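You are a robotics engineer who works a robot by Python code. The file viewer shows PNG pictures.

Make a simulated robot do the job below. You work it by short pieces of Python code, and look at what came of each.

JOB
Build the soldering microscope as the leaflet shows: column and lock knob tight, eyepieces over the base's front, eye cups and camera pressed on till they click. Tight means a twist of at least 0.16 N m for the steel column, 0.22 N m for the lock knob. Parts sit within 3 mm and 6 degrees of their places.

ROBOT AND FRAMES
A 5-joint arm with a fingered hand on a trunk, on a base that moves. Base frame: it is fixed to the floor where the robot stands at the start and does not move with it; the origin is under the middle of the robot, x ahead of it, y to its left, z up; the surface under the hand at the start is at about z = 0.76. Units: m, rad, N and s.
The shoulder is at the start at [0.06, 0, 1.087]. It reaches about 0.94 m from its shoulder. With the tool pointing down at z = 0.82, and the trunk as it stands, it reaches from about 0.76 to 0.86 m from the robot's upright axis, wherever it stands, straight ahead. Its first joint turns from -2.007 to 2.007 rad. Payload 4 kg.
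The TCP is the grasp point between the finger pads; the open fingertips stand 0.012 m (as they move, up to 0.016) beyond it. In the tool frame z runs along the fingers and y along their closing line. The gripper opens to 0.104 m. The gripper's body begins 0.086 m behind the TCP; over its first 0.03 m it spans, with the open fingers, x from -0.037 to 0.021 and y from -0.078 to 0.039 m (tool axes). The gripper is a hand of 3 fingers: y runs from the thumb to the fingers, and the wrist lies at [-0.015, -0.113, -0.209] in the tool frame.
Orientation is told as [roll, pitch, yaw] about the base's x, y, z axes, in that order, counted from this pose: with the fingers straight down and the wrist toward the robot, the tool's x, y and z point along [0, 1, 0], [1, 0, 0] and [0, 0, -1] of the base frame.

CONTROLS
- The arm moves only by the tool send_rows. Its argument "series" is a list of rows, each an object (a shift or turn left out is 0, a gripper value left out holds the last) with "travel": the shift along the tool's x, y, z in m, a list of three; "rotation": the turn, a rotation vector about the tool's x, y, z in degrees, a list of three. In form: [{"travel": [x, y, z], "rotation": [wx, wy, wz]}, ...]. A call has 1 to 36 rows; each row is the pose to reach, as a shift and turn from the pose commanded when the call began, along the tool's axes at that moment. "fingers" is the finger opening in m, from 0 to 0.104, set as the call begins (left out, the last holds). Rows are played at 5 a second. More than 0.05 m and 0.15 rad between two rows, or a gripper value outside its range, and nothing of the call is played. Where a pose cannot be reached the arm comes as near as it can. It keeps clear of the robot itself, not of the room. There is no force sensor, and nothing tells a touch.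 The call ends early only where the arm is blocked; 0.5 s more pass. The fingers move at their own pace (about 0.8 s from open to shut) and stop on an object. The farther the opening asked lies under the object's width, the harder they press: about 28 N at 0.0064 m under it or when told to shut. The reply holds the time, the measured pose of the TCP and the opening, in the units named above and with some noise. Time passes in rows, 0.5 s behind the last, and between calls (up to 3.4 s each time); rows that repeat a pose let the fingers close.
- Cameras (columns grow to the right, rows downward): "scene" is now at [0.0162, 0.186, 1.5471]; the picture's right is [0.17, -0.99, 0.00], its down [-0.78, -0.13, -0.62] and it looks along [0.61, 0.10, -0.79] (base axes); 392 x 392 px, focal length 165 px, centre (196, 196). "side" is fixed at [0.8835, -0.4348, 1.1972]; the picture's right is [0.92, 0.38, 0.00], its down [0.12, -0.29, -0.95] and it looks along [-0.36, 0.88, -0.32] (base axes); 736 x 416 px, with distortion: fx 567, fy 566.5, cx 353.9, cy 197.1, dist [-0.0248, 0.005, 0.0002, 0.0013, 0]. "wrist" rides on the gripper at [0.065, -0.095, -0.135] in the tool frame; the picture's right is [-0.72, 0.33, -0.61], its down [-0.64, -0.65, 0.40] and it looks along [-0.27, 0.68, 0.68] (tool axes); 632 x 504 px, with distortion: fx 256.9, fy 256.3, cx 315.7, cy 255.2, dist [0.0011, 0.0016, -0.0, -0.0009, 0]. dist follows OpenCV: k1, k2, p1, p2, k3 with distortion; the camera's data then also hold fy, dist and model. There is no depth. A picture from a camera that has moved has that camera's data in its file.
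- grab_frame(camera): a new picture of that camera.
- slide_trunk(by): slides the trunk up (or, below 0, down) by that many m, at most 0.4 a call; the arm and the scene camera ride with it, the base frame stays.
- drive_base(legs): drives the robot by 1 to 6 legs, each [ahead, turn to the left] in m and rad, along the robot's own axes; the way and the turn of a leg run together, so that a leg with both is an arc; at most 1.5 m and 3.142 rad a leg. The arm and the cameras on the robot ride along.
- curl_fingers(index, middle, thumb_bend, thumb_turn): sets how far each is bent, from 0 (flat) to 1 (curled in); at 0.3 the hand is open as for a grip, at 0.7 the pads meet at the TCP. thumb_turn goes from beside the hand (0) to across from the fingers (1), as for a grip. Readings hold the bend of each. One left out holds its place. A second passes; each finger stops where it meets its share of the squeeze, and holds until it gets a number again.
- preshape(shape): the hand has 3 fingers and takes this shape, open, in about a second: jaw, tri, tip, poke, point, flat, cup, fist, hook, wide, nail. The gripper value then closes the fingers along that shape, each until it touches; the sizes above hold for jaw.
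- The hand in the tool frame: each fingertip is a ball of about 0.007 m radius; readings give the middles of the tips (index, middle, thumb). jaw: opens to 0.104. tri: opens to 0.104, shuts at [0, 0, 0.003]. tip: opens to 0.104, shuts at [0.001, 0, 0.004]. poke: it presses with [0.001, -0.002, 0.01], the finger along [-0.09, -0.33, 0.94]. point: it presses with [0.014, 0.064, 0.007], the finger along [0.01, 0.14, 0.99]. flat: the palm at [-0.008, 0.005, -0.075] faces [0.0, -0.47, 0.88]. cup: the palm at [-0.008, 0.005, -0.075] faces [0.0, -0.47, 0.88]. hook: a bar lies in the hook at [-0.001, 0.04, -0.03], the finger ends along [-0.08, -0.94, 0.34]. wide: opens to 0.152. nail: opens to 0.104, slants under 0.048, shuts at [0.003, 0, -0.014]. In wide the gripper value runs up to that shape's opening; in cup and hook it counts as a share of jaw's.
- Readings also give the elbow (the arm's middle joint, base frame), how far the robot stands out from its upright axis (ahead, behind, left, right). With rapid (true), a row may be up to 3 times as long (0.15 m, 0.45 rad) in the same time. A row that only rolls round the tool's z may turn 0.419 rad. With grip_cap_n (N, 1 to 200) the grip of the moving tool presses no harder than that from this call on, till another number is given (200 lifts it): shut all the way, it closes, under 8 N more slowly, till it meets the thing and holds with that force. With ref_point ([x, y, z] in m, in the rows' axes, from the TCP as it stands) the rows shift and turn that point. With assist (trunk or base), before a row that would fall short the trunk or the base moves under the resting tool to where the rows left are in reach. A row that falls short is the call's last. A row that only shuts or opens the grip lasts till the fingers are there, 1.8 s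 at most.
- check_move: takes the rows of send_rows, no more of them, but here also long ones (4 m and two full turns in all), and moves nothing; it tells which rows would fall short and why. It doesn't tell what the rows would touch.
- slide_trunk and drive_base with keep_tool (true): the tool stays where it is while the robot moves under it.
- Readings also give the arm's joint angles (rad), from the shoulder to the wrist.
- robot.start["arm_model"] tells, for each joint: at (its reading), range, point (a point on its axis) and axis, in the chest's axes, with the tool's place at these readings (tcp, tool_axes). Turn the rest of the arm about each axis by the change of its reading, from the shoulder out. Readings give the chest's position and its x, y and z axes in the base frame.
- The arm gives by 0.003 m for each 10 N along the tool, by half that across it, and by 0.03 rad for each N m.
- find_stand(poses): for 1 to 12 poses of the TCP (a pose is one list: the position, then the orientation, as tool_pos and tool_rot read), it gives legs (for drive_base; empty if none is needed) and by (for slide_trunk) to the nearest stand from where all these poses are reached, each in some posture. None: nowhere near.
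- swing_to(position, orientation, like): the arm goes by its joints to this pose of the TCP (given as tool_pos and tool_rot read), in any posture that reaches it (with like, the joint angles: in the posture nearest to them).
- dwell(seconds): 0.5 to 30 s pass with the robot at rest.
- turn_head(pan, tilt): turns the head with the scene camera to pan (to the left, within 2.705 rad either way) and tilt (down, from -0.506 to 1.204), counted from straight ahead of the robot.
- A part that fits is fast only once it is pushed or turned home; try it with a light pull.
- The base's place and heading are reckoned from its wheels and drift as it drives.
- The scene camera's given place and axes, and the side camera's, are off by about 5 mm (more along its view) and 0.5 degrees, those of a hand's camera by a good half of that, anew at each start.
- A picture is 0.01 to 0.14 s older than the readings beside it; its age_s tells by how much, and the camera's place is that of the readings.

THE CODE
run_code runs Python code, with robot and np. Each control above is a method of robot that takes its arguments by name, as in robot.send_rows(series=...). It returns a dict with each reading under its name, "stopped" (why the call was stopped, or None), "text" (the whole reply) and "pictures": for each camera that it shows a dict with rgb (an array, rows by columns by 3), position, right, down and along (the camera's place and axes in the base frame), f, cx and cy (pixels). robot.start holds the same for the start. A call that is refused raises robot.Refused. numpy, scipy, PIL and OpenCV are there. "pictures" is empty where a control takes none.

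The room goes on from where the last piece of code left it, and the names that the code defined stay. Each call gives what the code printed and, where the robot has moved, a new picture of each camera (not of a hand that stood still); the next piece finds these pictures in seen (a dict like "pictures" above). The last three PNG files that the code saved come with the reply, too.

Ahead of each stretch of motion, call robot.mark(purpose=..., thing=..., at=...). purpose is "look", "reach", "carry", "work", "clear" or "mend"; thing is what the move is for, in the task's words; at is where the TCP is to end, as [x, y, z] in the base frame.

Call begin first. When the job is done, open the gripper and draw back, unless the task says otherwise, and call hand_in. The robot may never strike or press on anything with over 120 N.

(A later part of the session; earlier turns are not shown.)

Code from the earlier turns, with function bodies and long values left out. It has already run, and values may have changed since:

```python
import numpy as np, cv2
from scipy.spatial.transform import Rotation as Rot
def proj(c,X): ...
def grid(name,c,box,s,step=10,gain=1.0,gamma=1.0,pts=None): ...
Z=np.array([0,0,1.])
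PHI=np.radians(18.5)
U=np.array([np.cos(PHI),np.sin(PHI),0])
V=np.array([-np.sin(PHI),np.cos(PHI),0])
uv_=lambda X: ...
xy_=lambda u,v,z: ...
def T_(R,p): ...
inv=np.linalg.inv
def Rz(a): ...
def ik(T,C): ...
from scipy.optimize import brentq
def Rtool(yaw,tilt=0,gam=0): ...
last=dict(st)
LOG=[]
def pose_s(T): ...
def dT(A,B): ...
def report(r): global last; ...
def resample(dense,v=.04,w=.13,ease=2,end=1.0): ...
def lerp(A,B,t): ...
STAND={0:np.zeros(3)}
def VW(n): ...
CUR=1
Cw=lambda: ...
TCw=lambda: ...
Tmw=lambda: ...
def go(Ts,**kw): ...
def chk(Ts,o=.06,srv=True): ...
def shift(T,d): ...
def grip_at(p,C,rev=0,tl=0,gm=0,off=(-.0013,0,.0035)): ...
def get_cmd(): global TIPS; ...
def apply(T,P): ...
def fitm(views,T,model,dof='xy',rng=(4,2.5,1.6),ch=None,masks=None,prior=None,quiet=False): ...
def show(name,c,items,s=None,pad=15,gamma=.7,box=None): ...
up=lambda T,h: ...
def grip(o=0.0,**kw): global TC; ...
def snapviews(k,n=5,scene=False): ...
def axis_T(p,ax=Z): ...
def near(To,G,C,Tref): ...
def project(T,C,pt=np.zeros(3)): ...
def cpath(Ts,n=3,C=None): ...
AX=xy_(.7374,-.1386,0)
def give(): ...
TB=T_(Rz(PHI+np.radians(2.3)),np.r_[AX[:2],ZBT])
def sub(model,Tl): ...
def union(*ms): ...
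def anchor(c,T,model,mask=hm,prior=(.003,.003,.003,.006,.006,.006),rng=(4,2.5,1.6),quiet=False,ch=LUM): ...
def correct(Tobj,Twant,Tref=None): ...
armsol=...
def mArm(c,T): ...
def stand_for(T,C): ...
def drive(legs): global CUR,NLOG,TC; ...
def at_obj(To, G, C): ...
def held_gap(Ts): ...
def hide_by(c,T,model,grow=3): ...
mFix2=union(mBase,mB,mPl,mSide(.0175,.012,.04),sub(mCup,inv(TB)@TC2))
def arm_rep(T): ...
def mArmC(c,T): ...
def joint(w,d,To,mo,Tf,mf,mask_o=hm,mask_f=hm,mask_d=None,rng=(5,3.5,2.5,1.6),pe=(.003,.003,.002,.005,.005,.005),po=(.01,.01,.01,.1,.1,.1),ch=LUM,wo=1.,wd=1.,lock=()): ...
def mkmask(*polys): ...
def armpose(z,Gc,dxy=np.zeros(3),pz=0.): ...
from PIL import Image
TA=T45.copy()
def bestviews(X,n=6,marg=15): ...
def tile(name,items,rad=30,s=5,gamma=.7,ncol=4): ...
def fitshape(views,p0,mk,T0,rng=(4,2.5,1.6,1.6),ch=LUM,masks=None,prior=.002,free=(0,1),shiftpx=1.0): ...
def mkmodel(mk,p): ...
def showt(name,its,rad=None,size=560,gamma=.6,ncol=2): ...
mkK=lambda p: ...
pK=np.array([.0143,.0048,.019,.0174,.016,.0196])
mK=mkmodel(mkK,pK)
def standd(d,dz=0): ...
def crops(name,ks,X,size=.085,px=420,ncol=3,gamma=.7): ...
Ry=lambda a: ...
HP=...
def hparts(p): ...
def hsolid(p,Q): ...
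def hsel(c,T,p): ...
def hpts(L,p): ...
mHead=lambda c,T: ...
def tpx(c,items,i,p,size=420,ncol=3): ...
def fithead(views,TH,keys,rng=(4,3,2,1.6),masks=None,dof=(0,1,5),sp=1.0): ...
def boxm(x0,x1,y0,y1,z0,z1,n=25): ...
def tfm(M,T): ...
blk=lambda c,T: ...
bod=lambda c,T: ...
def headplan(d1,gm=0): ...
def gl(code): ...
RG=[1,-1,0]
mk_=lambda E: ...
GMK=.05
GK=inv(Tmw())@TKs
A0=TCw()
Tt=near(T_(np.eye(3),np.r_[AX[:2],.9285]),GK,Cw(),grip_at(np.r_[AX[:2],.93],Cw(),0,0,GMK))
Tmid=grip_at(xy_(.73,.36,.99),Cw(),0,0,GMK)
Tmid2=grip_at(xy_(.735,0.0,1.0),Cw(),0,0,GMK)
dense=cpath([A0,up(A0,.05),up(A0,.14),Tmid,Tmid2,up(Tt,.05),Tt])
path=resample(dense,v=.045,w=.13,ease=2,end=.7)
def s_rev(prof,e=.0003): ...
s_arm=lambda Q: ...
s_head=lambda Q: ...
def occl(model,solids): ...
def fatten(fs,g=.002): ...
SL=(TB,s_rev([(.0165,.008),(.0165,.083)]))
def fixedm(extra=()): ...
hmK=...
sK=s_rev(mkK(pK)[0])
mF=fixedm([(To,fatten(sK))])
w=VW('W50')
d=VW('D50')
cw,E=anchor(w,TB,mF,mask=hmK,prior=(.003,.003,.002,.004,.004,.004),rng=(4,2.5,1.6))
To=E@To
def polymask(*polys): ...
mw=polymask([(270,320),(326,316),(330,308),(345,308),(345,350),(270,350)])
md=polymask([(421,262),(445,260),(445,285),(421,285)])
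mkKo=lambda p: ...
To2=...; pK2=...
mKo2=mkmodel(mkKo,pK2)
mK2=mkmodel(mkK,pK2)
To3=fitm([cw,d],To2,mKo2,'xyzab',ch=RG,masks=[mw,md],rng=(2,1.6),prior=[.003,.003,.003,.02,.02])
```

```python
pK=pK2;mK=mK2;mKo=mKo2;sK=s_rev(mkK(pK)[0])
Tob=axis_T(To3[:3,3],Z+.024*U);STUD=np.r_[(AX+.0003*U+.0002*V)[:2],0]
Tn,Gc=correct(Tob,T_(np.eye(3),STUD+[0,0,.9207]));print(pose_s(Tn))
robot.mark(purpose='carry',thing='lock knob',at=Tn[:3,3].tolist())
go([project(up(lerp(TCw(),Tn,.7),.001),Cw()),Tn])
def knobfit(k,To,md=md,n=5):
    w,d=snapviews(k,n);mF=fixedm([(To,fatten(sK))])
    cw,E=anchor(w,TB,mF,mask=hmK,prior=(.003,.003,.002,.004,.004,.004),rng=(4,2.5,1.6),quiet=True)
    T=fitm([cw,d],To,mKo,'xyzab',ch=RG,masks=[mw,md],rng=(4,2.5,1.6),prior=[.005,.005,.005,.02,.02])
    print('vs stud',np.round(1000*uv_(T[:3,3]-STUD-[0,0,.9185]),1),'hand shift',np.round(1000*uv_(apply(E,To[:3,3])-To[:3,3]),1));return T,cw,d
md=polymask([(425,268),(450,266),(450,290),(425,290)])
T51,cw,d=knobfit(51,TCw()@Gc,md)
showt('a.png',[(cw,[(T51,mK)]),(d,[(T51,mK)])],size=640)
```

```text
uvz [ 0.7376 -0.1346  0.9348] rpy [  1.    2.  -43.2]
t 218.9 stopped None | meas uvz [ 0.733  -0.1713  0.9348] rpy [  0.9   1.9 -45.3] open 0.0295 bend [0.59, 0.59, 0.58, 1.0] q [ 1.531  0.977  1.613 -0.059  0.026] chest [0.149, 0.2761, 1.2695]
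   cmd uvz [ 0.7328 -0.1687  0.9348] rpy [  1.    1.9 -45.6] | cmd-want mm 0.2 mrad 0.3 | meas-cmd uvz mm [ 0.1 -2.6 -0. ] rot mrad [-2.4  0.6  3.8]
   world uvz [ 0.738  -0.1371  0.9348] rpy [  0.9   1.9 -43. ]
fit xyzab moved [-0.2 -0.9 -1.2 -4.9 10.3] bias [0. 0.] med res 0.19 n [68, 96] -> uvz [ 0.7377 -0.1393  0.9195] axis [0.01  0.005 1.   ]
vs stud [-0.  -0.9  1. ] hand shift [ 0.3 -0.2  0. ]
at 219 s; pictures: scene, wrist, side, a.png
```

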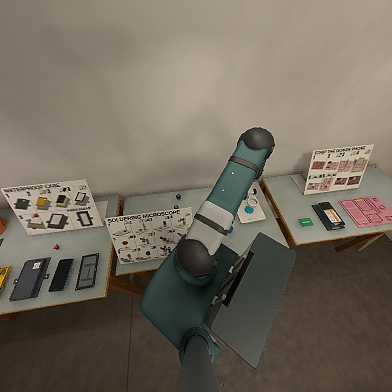

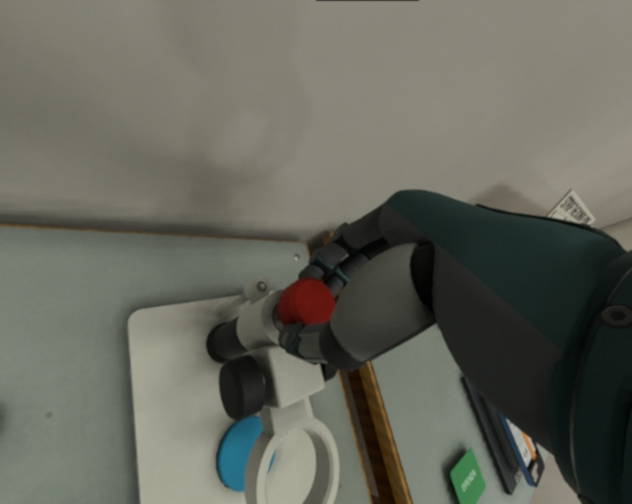

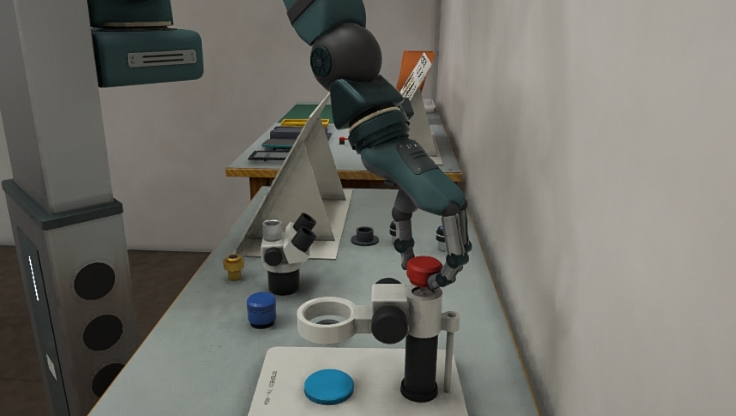

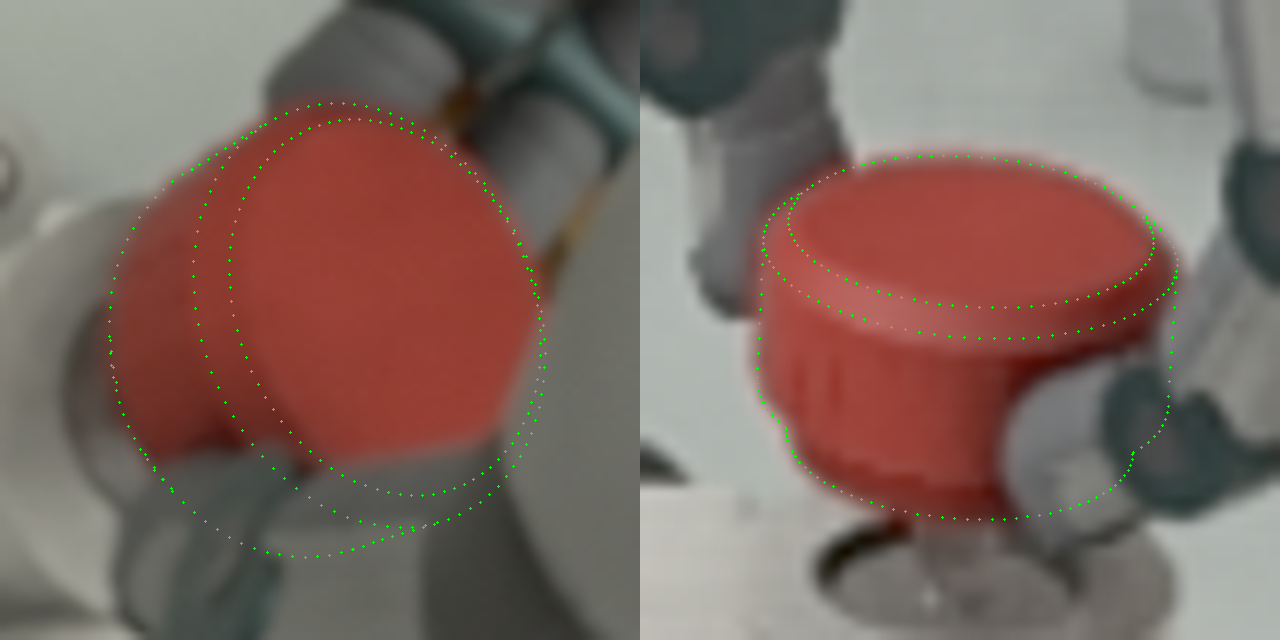

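```python
Gc=inv(TCw())@T51;A0=TCw()
Tn=project(shift(A0,.0008*V),Cw())
path=[up(Tn,-h) for h in (.001,.004,.007,.0095)]
robot.mark(purpose='carry',thing='lock knob',at=path[-1][:3,3].tolist())
go(path);give()
md=polymask([(424,275),(450,273),(450,300),(424,300)])
T52,cw,d=knobfit(52,TCw()@Gc,md)
showt('a.png',[(cw,[(T52,mK)]),(d,[(T52,mK)])],size=640)
```

```text
t 220.1 stopped None | meas uvz [ 0.7333 -0.1701  0.9261] rpy [  0.9   1.8 -45.4] open 0.0289 bend [0.59, 0.59, 0.58, 1.0] q [ 1.529  0.995  1.609 -0.075  0.026] chest [0.149, 0.2763, 1.2707]
   cmd uvz [ 0.7329 -0.168   0.9254] rpy [  1.    2.  -45.5] | cmd-want mm 0.1 mrad 0.1 | meas-cmd uvz mm [ 0.3 -2.2  0.7] rot mrad [-2.5 -0.2  2. ]
   world uvz [ 0.7383 -0.136   0.9261] rpy [  0.9   1.8 -43.1]
   give: joints mrad [ 2.  1. -0. -1. -5.] rot [-2.5 -0.2  2. ] tips [[0.0068, 0.0211, 0.0041], [-0.0108, 0.0224, 0.0041], [0.0001, -0.0235, 0.003]]
fit xyzab moved [-0.2 -0.3  0.8 -2.9 -2. ] bias [0. 0.] med res 0.19 n [67, 96] -> uvz [ 0.7376 -0.1388  0.9109] axis [0.008 0.007 1.   ]
vs stud [-0.1 -0.4 -7.6] hand shift [-0.  -1.   0.2]
at 220 s; pictures: scene, wrist, side, a.png
```

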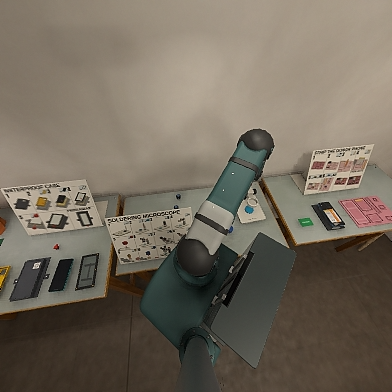

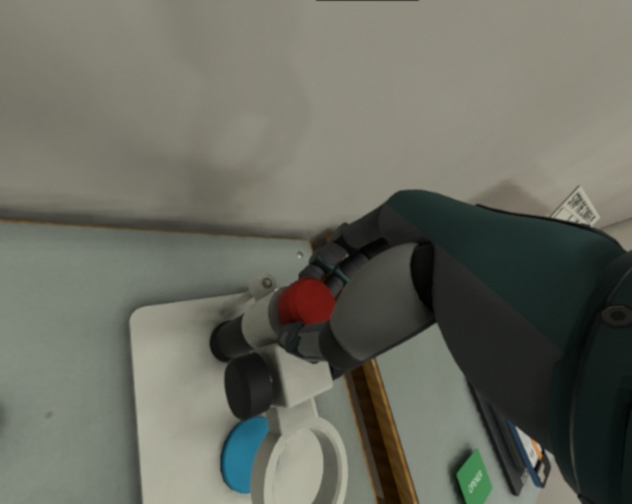

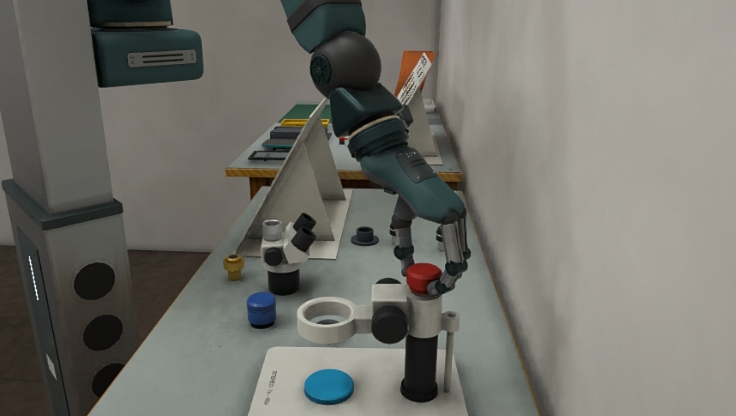

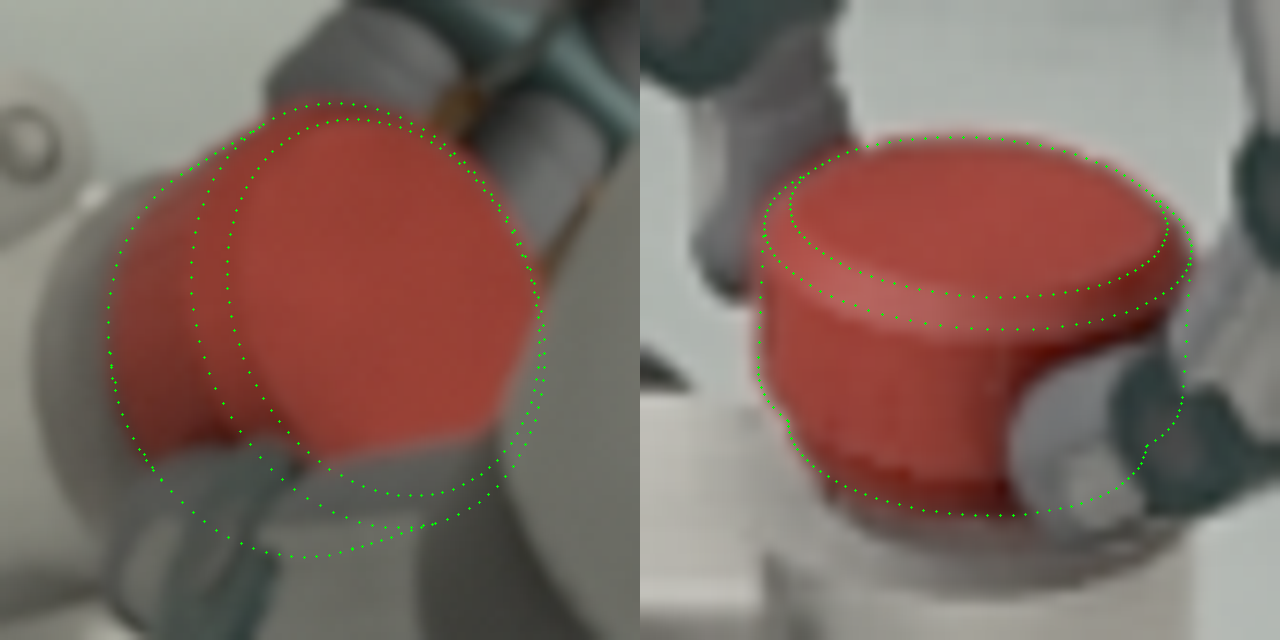

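```python
A0=TCw();Gc=inv(A0)@T52
tipz=np.mean([t_[2] for t_ in last['fingertips']]);hk_=brentq(lambda h:apply(Gc,[0,0,h])[2]-tipz,-.05,.05);PGK=apply(Gc,[0,0,hk_]);P0=apply(A0,PGK);print(hk_,PGK)
def ytg(T):
    R=Rz(-PHI)@T[:3,:3];y=R[:,1];yaw=np.arctan2(y[1],y[0]);gm=-np.arcsin(y[2]);Rr=Rtool(yaw,0,gm).T@T[:3,:3];return yaw,Rot.from_matrix(Rr).as_rotvec()[1],gm
y0,t0,g0=ytg(A0);print(np.degrees(y0),t0,g0)
ts=np.linspace(t0,.45,30)
dense=[grip_at(P0-[0,0,.0012*min(1,3*i/29)],Cw(),0,t,g0,off=PGK) for i,t in enumerate(ts)]
print(np.degrees(ytg(dense[-1])[0]),dT(dense[0],A0))
path=resample(dense,v=.02,w=.12,ease=1);chk(path,.03)
robot.mark(purpose='work',thing='lock knob',at=path[-1][:3,3].tolist())
go(path,grip_cap_n=8);give()
w,d=snapviews(53)
grid('a.png',d,(385,235,470,320),10,10,gamma=.7)
grid('b.png',w,(220,240,380,380),6,10,gamma=.6)
```

```text
0.010572553382528431 [-0.0038  0.0034  0.0037]
-43.204927476959966 0.01794964877284005 0.034042089412641384
-74.54271904851687 (np.float64(6.999767293079118e-07), 0.00017235401494761993)
rows 7 leaflet 0.279 wall 0.094 oop 0.0000 limit 0.40 q4min 1.61
every row is in reach
t 221.9 stopped None | meas uvz [ 0.7311 -0.1714  0.9262] rpy [ 25.8   1.8 -76.8] open 0.0314 bend [0.58, 0.59, 0.58, 1.0] q [ 1.56   0.998  1.738 -0.335  0.696] chest [0.1491, 0.2765, 1.2707]
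   cmd uvz [ 0.7335 -0.1694  0.9255] rpy [ 25.8   2.  -76.9] | cmd-want mm 0.1 mrad 0.1 | meas-cmd uvz mm [-2.4 -2.   0.7] rot mrad [-2.7 -0.1  0.2]
   world uvz [ 0.7362 -0.1374  0.9262] rpy [ 25.8   1.8 -74.5]
   give: joints mrad [ 3. -1.  3. -3. -5.] rot [-2.7 -0.1  0.2] tips [[0.0061, 0.0219, 0.0042], [-0.0108, 0.0224, 0.0029], [-0.0003, -0.0247, 0.0035]]
at 222 s; pictures: scene, wrist, side, a.png, b.png
```

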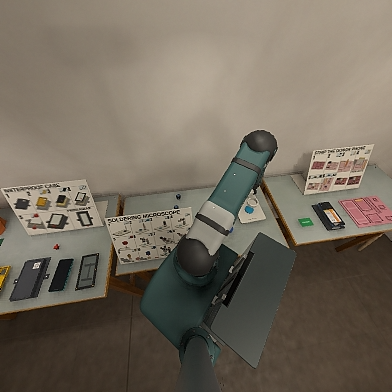

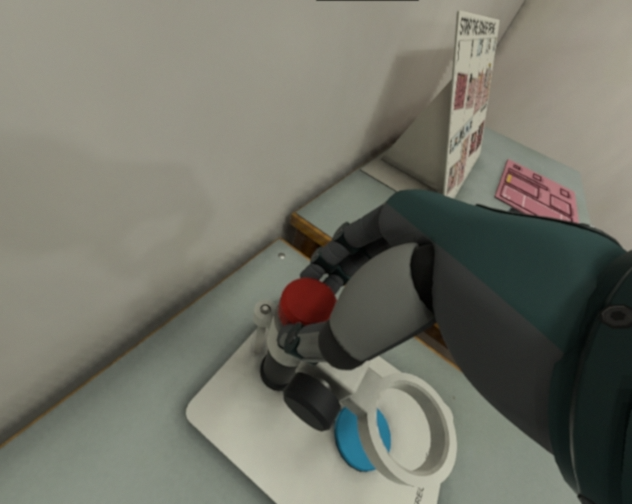

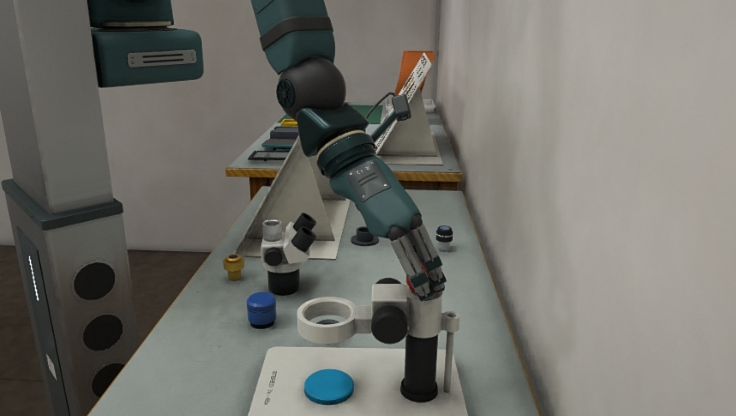

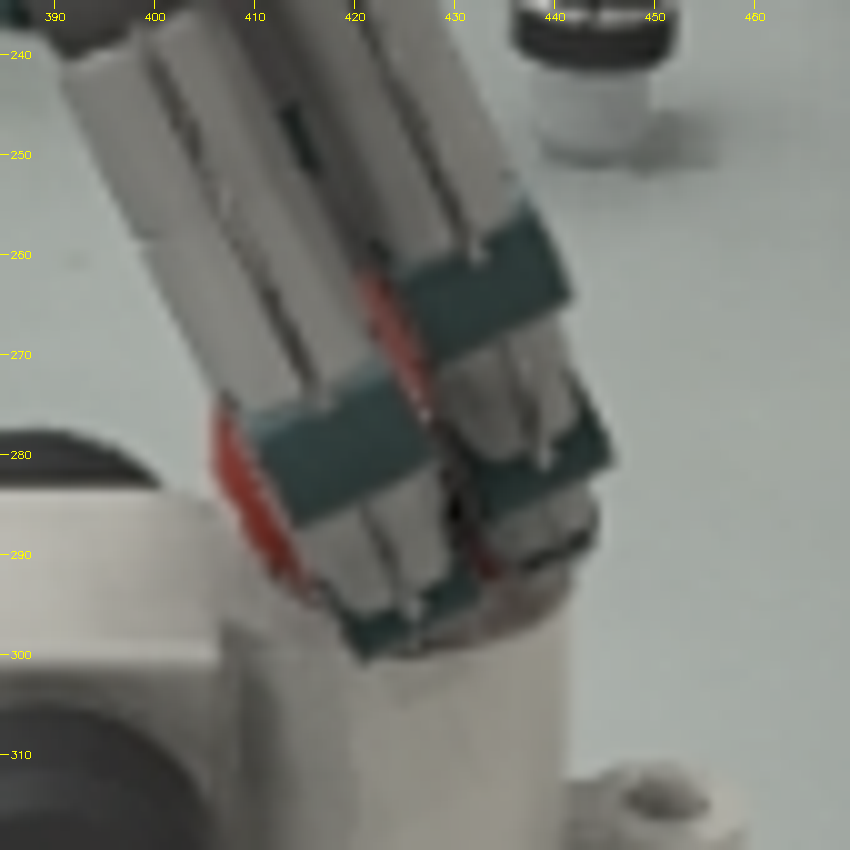

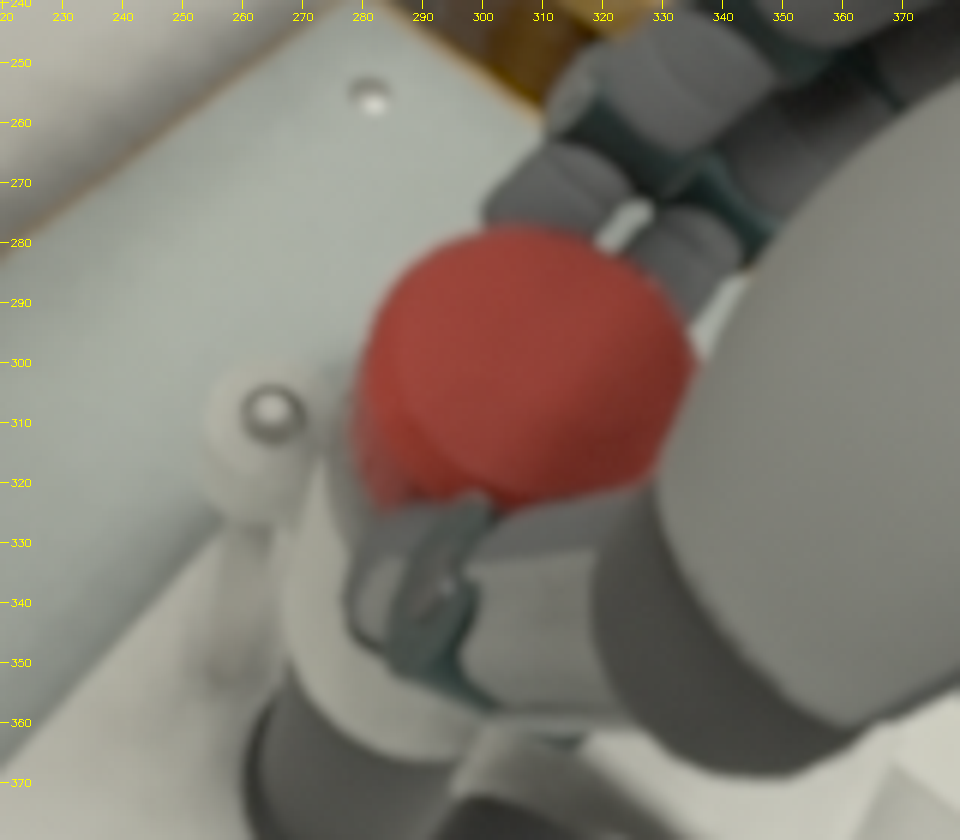

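```python
To=T_(np.eye(3),STUD+[0,0,.9105]);mF=fixedm([(To,fatten(sK))])
cw,E=anchor(w,TB,mF,mask=hmK,prior=(.003,.003,.002,.004,.004,.004),rng=(4,2.5,1.6))
T53=fitm([cw],To,mKo,'zab',ch=RG,masks=[mw],rng=(4,2.5,1.6),prior=[.005,.2,.2])
showt('a.png',[(cw,[(To,mK),(T53,mK)]),(d,[(To,mK),(T53,mK)])],size=640)
```

```text
fit xyzabc moved [-1.2  0.9  0.2 -0.5 -3.  -1.4] bias [0.] med res 0.31 n [376] -> uvz [ 0.7493 -0.157   0.9482] axis [-0.003  0.     1.   ]
fit zab moved [  1.1 -18.4 -39.9] bias [-0.] med res 0.17 n [61] -> uvz [ 0.7377 -0.1384  0.9116] axis [-0.04   0.018  0.999]
at 222 s; pictures: a.png
```

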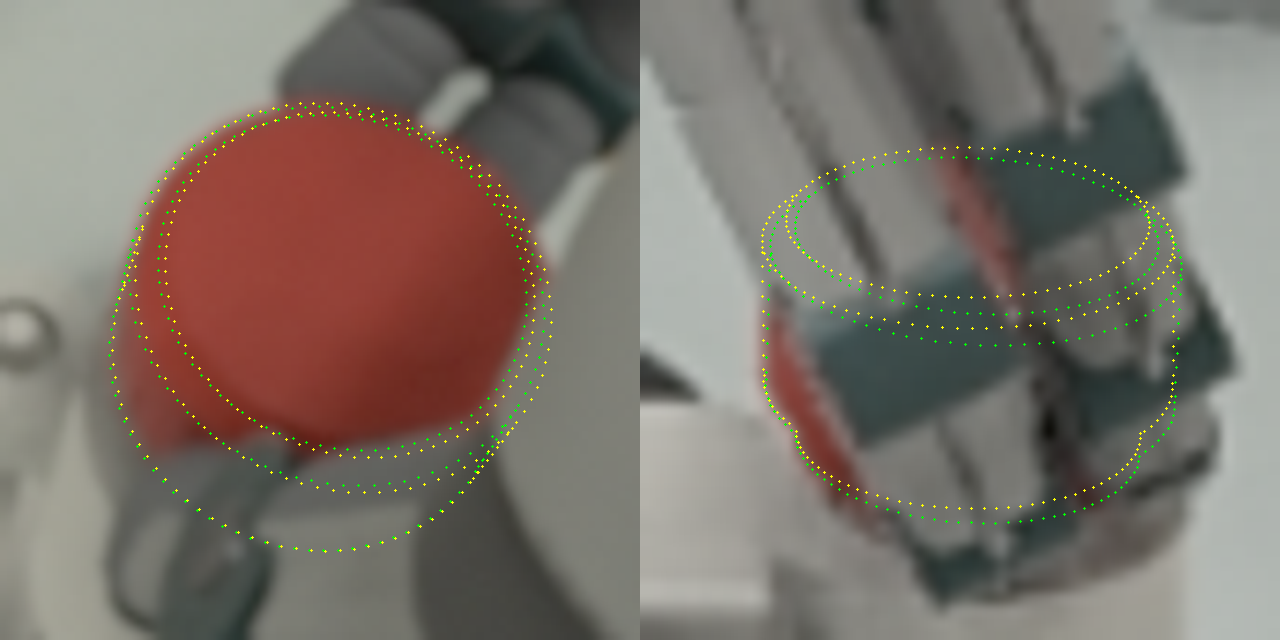

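```python
robot.mark(purpose='work',thing='lock knob',at=(STUD+[0,0,.96]).tolist())
grip(.052);HELD=None
RHO=.012;a0=PHI+np.radians(-60)
ctr=STUD+[0,0,0]+.001*V
Tp=grip_at(np.r_[(ctr+RHO*np.array([np.cos(a0),np.sin(a0),0]))[:2],.953],Cw(),0,0,0,off=(.001,-.002,.01))
A0=TCw();path=resample(cpath([A0,shift(A0,-.012*A0[:3,2]),Tp]),v=.025,w=.14,ease=1);chk(path,.052)
go(path)
r=robot.preshape(shape='poke');report(r);print(r['fingertips']);TC=get_cmd()
w,d=snapviews(54)
def knobz(d,z0,md=None):
    T=fitm([d],T_(np.eye(3),STUD+[0,0,z0]),mKo,'xzb',ch=RG,masks=[md],rng=(3,2,1.6),prior=[.003,.005,.1]);return T
T54=knobz(d,.9105)
grid('a.png',d,(385,215,470,320),9,10,gamma=.7)
showt('b.png',[(w,[(T54,mK)]),(d,[(T54,mK)])],size=640)
```

```text
t 223.2 stopped None | meas uvz [ 0.733  -0.1705  0.9249] rpy [ 25.7   1.8 -76.8] open 0.0524 bend [0.5, 0.5, 0.5, 1.0] q [ 1.559  0.998  1.738 -0.335  0.698] chest [0.1489, 0.2768, 1.2707]
   tips [[0.0059, 0.0327, 0.004], [-0.0106, 0.0331, 0.0045], [0.0002, -0.0343, 0.0024]]
rows 7 leaflet 0.284 wall 0.081 oop 0.0000 limit 0.39 q4min 1.60
every row is in reach
t 225.0 stopped None | meas uvz [ 0.7387 -0.1851  0.9644] rpy [  0.   -0.  -44.6] open 0.0526 bend [0.5, 0.5, 0.49, 1.0] q [ 1.538  0.93   1.606 -0.042 -0.003] chest [0.1489, 0.2768, 1.2707]
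   cmd uvz [ 0.7388 -0.1842  0.9628] rpy [  0.   -0.  -44.7] | cmd-want mm 0.2 mrad 0.3 | meas-cmd uvz mm [-0.1 -0.9  1.6] rot mrad [-0.4 -0.3  2.5]
   world uvz [ 0.7443 -0.1507  0.9644] rpy [  0.   -0.  -42.2]
t 226.6 stopped None | meas uvz [ 0.7386 -0.1849  0.9646] rpy [  0.1  -0.  -44.7] open 0.0 bend [0.7, 0.9, 1.0, 0.9] q [ 1.538  0.93   1.606 -0.042 -0.002] chest [0.1488, 0.2768, 1.2707]
[[0.002, 0.0016, 0.0031], [-0.0091, -0.0042, -0.0418], [0.0128, 0.0013, -0.036]]
fit xzb moved [ 0.1 -0.  -4.2] bias [0.] med res 0.20 n [134] -> uvz [ 0.7378 -0.1384  0.9105] axis [-0.004 -0.     1.   ]
at 227 s; pictures: scene, wrist, side, a.png, b.png
```

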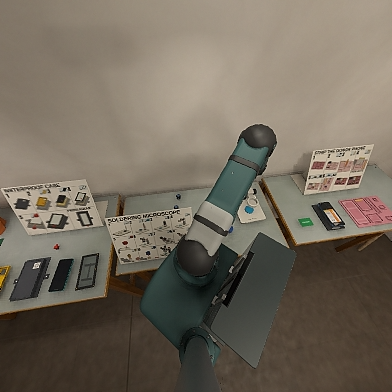

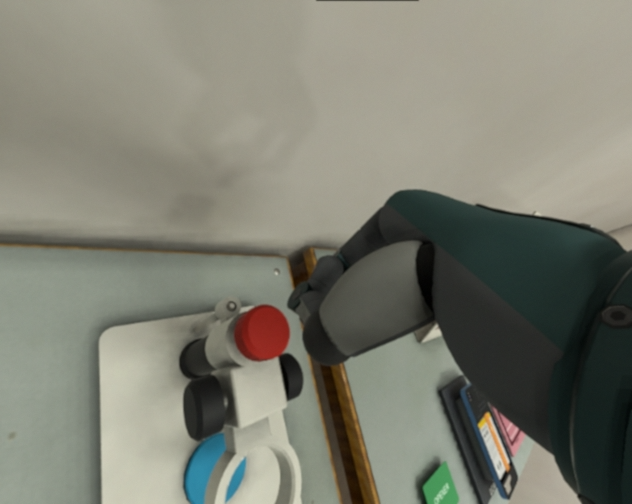

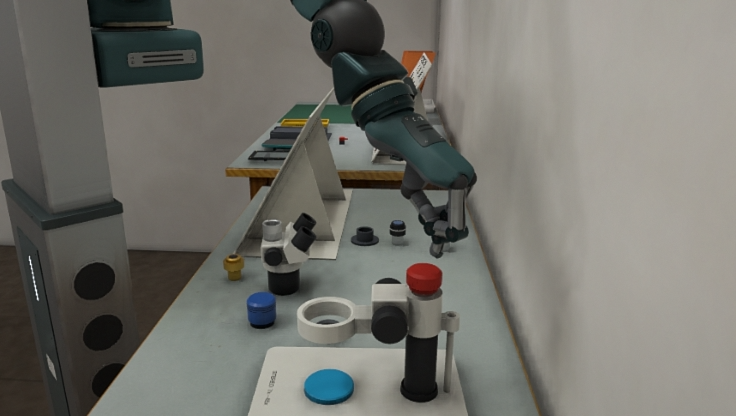

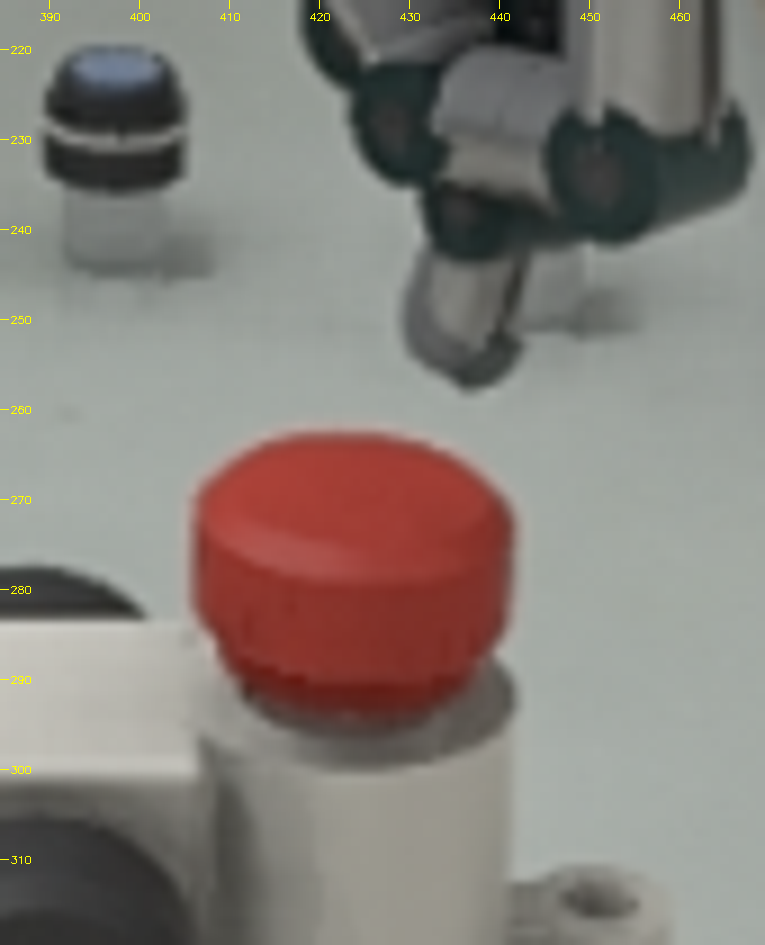

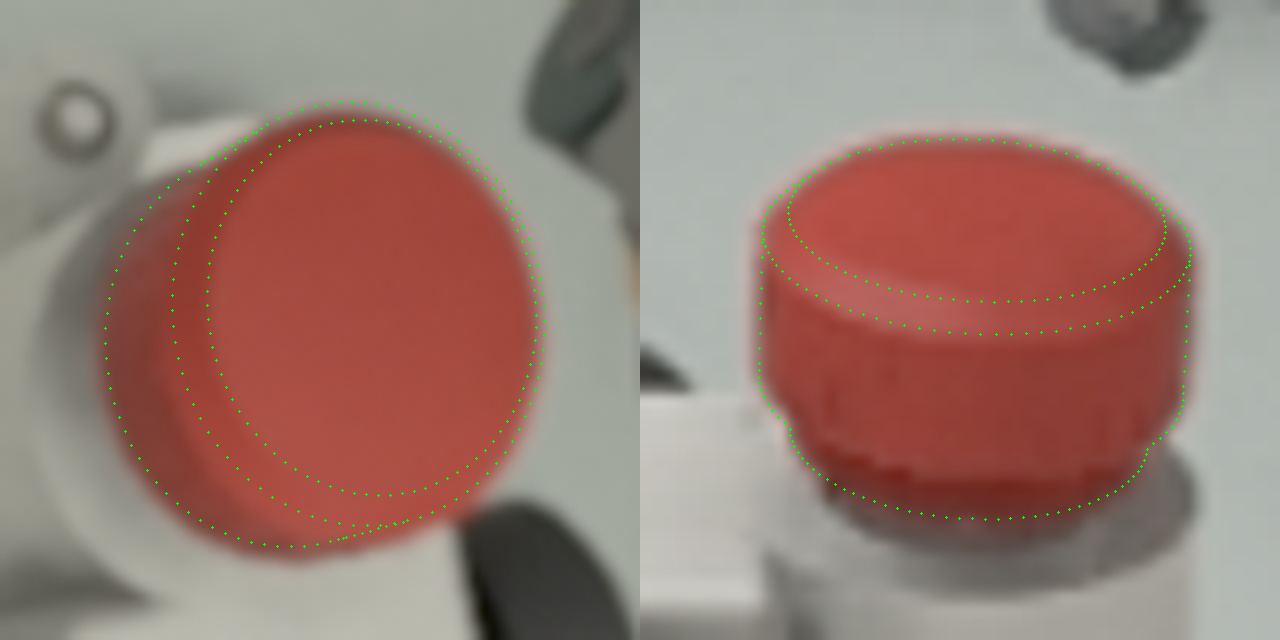

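```python
BALL=np.array([.002,.0016,.0031]);GD=-.4
def dpose(a,zb,rho=RHO): return grip_at(np.r_[(ctr+rho*np.array([np.cos(a),np.sin(a),0]))[:2],zb+.007],Cw(),0,0,GD,off=BALL)
def orbit(a_from,turns,z0,z1,n=14,rho=RHO):
    N=int(round(turns*n));return [dpose(a_from-2*np.pi*turns*(i+1)/N,z0+(z1-z0)*(i+1)/N,rho) for i in range(N)]
ZK=.9315
Ts=dpose(a0,ZK-.0025);A0=TCw()
app=resample(cpath([A0,up(Ts,.012),Ts]),v=.012,w=.13,ease=1)
path=app+orbit(a0,2,ZK-.0028,ZK-.005)
print(len(app),len(path),np.round(ik(Ts,Cw())[0],2));chk(path,0.)
robot.mark(purpose='work',thing='lock knob',at=path[-1][:3,3].tolist())
go(path);give()
w,d=snapviews(55)
mdd=polymask([(415,240),(460,240),(460,280),(415,280)])
T55=knobz(d,.909,mdd)
grid('a.png',d,(385,225,470,320),9,10,gamma=.7)
grid('b.png',w,(220,240,380,380),6,10,gamma=.6)
```

```text
5 33 [ 1.54  1.03  1.82 -0.74 -0.  ]
rows 33 leaflet 0.225 wall 0.092 oop 0.0000 limit 0.40 q4min 1.65
every row is in reach
t 233.7 stopped None | meas uvz [ 0.7345 -0.181   0.9404] rpy [ -0.1 -23.4 -44.6] open 0.0 bend [0.71, 0.93, 1.0, 1.0] q [ 1.538  1.023  1.82  -0.754  0.   ] chest [0.1493, 0.2789, 1.2707]
   cmd uvz [ 0.7349 -0.1816  0.936 ] rpy [  0.  -22.9 -44.8] | cmd-want mm 0.2 mrad 0.3 | meas-cmd uvz mm [-0.4  0.6  4.4] rot mrad [-7.2 -4.3  2.8]
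   world uvz [ 0.74   -0.1468  0.9404] rpy [ -0.1 -23.4 -42.3]
   give: joints mrad [-1. -8.  9. -7.  0.] rot [-7.2 -4.3  2.8] tips [[0.0032, -0.0022, 0.0017], [-0.0088, -0.0045, -0.047], [0.0055, -0.0042, -0.041]]
fit xzb moved [ 0.1  0.7 -4.1] bias [0.] med res 0.18 n [92] -> uvz [ 0.7378 -0.1384  0.9097] axis [-0.004 -0.     1.   ]
at 234 s; pictures: scene, wrist, side, a.png, b.png
```

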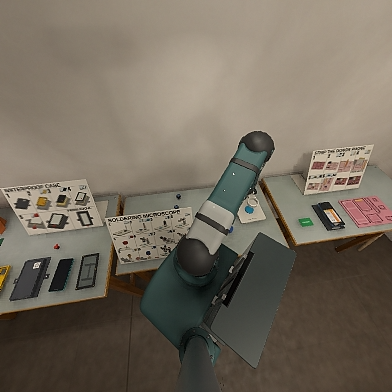

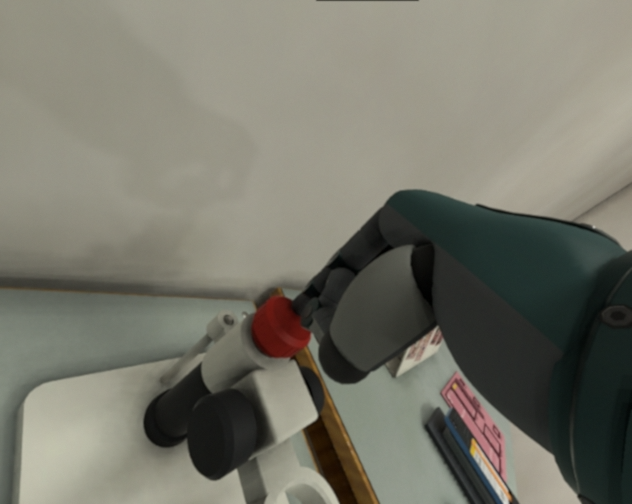

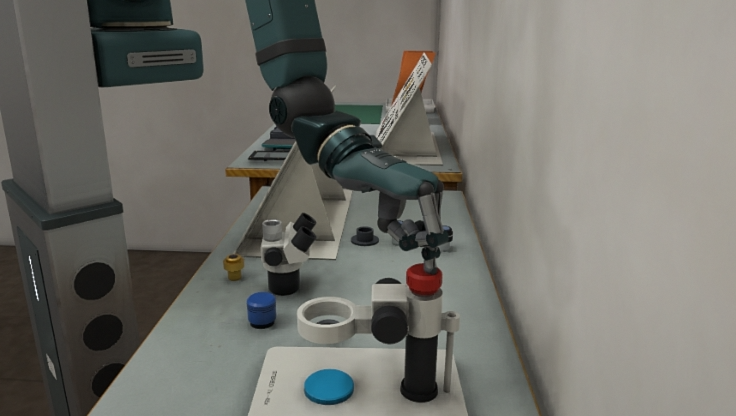

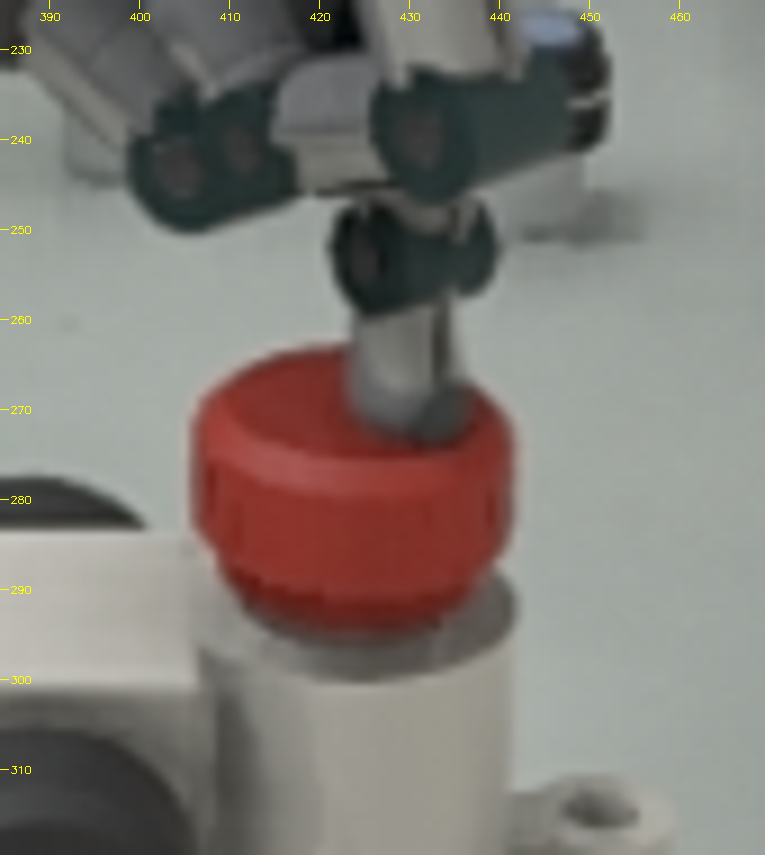

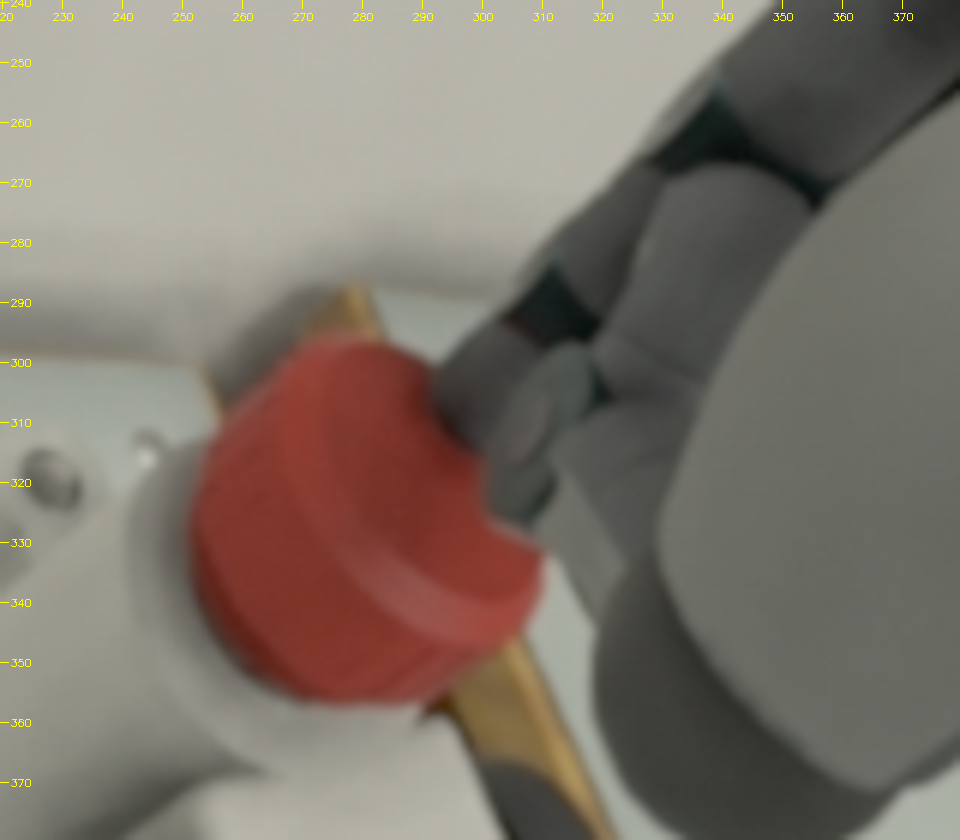

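```python
for k in (54,55):
    T=fitm([VW('D%d'%k)],T_(np.eye(3),STUD+[0,0,.910]),mKo,'z',ch=RG,masks=[mdd],rng=(3,2,1.6))
tip=apply(Tmw(),np.array(last['fingertips'][0]));print('tip vs axis',np.round(1000*uv_(tip-STUD),1),'cmd',np.round(1000*uv_(apply(TCw(),BALL)-STUD),1))
a=VW('D54')['rgb'].astype(float)[255:305,398:450];b=VW('D55')['rgb'].astype(float)[255:305,398:450]
im=np.hstack([a,b]);im=np.clip((im-20)*2.0,0,255)
Image.fromarray(im.astype(np.uint8)).resize((104*12,50*12),Image.BICUBIC).save('a.png')
print(LOG[-1]['t'],[ (l['t'],l['opening']) for l in LOG[-3:]])
```

```text
fit z moved [0.2] bias [0.] med res 0.19 n [92] -> uvz [ 0.7377 -0.1384  0.9102] axis [0. 0. 1.]
fit z moved [-0.4] bias [0.] med res 0.20 n [92] -> uvz [ 0.7377 -0.1384  0.9096] axis [0. 0. 1.]
tip vs axis [  3.4  -5.1 938. ] cmd [  6.   -9.3 933.7]
233.7 [(225.0, 0.0526), (226.6, 0.0), (233.7, 0.0)]
at 234 s; pictures: a.png
```

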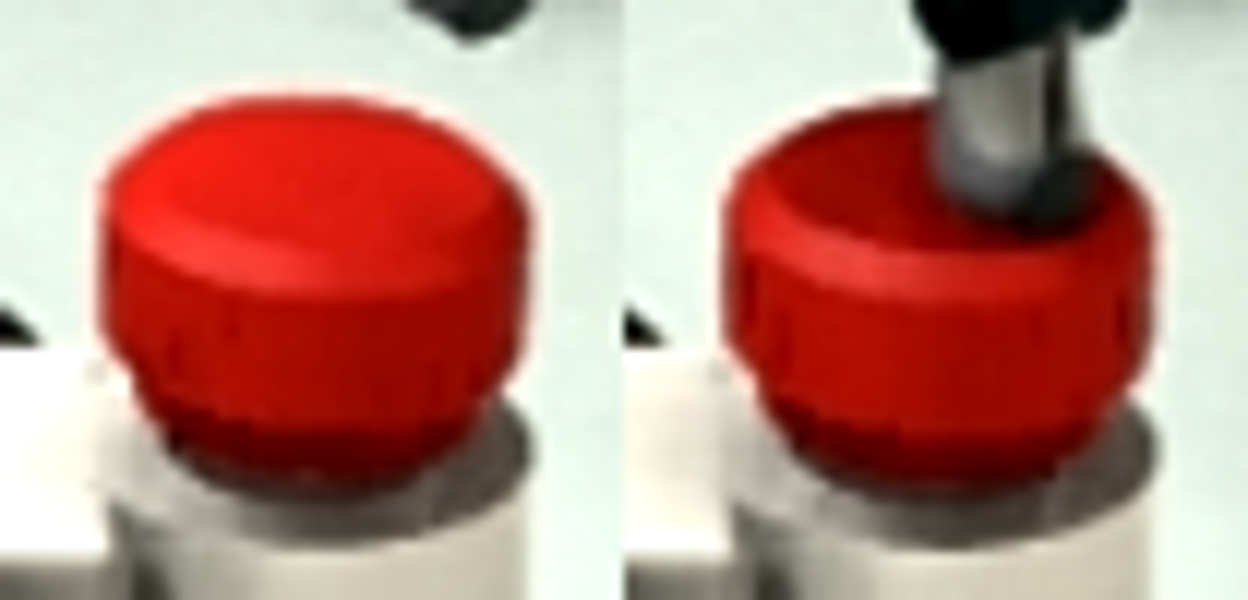

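```python
BALL=np.array([.0025,-.0012,.002]);RHO=.0135
ZK=.9306
path=orbit(a0,1.5,ZK-.003,ZK-.0035,rho=RHO)
print(np.round(1000*uv_(path[0][:3,3]-TCw()[:3,3]),1))
robot.mark(purpose='work',thing='lock knob',at=path[-1][:3,3].tolist())
go(path);give();a1=a0-3*np.pi
w,d=snapviews(56)
def knobz2(k,z0,md):
    return [round(1000*fitm([VW('D%d'%kk)],T_(np.eye(3),STUD+[0,0,zz]),mKo,'z',ch=RG,masks=[md],rng=(3,2,1.6),quiet=True)[2,3],2) for kk,zz in ((54,.91),(k,z0))]
mdd=polymask([(395,240),(440,240),(440,277),(395,277)])
print(knobz2(56,.9085,mdd))
tip=apply(Tmw(),np.array(last['fingertips'][0]));print('tip vs axis',np.round(1000*uv_(tip-STUD),1),'cmd',np.round(1000*uv_(apply(TCw(),BALL)-STUD),1))
grid('a.png',d,(385,225,470,320),9,10,gamma=.7)
```

```text
[-3.2 -5.5  0.9]
t 238.5 stopped None | meas uvz [ 0.7245 -0.164   0.9405] rpy [ -0.1 -23.3 -43.9] open 0.0 bend [0.67, 0.93, 1.0, 1.0] q [ 1.529  1.002  1.894 -0.808 -0.003] chest [0.1489, 0.2768, 1.2709]
   cmd uvz [ 0.7249 -0.1616  0.9364] rpy [ -0.  -22.9 -44.1] | cmd-want mm 0.1 mrad 0.3 | meas-cmd uvz mm [-0.4 -2.4  4.1] rot mrad [-6.6 -3.7  2.4]
   world uvz [ 0.7293 -0.1302  0.9405] rpy [ -0.1 -23.3 -41.6]
   give: joints mrad [ 2. -6.  6. -8. -3.] rot [-6.6 -3.7  2.4] tips [[0.001, 0.0047, 0.0046], [-0.0088, -0.0045, -0.047], [0.006, -0.0031, -0.0409]]
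[np.float64(910.21), np.float64(909.58)]
tip vs axis [ -3.2   4.8 938.1] cmd [ -6.7  12.7 934.1]
at 239 s; pictures: scene, wrist, side, a.png
```

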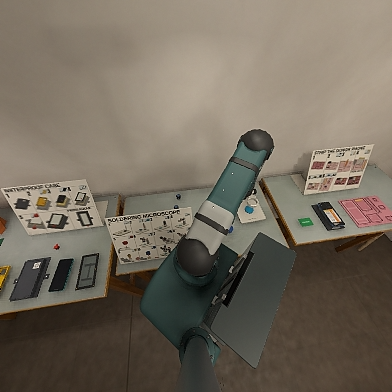

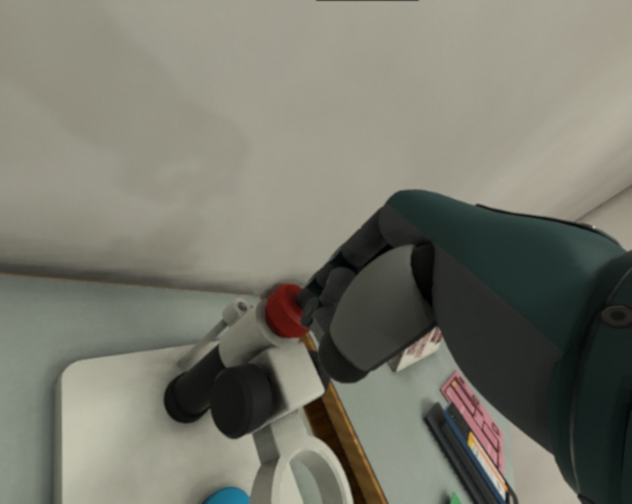

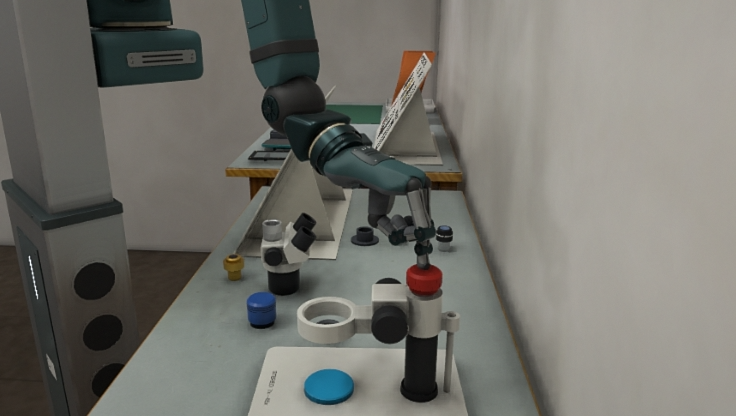

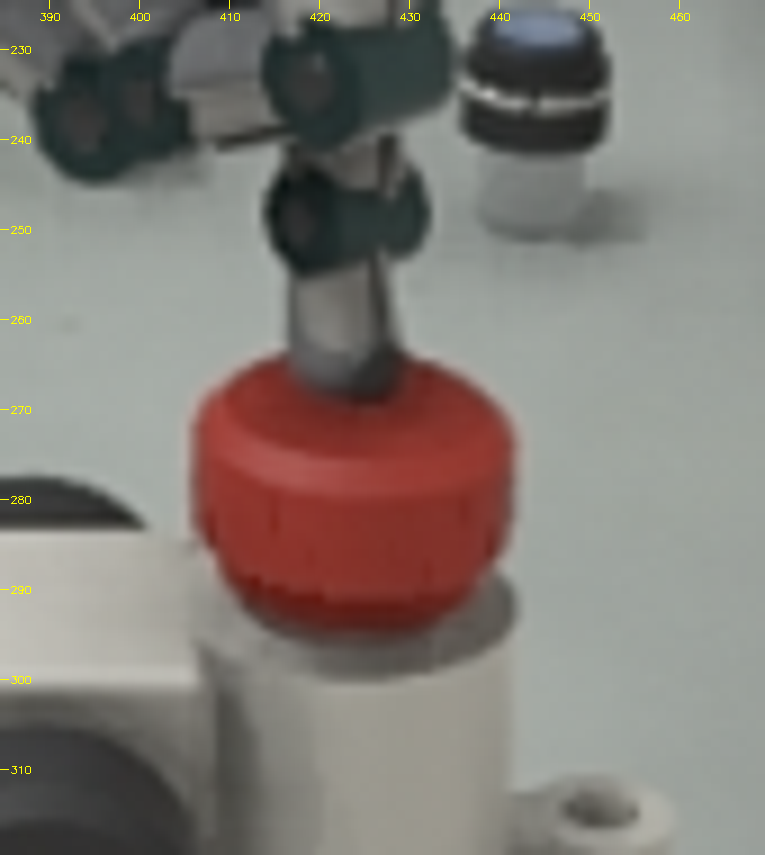

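```python
ims=[VW('D%d'%k)['rgb'].astype(float)[272:302,402:446] for k in (54,55,56)]
im=np.vstack([np.clip((a_[...,0]-50)*2.6,0,255) for a_ in ims])
Image.fromarray(im.astype(np.uint8)).resize((44*14,90*14),Image.BICUBIC).save('a.png')
from scipy.ndimage import map_coordinates,gaussian_filter
def unwrap(c,T,r,z0,z1,a0_,a1_,n=900,m=80):
    A=np.linspace(a0_,a1_,n);zz=np.linspace(z1,z0,m);P=np.stack(np.broadcast_arrays(r*np.cos(A)[None],r*np.sin(A)[None],zz[:,None]),-1).reshape(-1,3)
    px=proj(c,apply(T,P));return map_coordinates(np.asarray(c['rgb'],float)[...,0],[px[:,1],px[:,0]],order=3).reshape(m,n)
out=[]
for k in (54,55,56):
    c=VW('W%d'%k);T=fitm([c],T_(np.eye(3),STUD+[0,0,.9098]),mKo,'xy',ch=RG,rng=(4,2.5,1.6),masks=[lambda E_:E_[:,0]<292])
    u_=unwrap(c,T,.0187,.004,.02,PHI+np.radians(40),PHI+np.radians(170),m=140);u_=u_-gaussian_filter(u_,(0,40));out.append(np.clip(128+12*u_,0,255))
Image.fromarray(np.vstack(out).astype(np.uint8)).save('b.png')
```

```text
fit xy moved [-0.9  0.3] bias [0.] med res 0.19 n [113] -> uvz [ 0.7368 -0.1381  0.9098] axis [0. 0. 1.]
fit xy moved [-1.4  1. ] bias [0.] med res 0.20 n [85] -> uvz [ 0.7363 -0.1374  0.9098] axis [0. 0. 1.]
fit xy moved [0.2 0.1] bias [0.] med res 0.18 n [66] -> uvz [ 0.7379 -0.1383  0.9098] axis [0. 0. 1.]
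at 239 s; pictures: a.png, b.png
```

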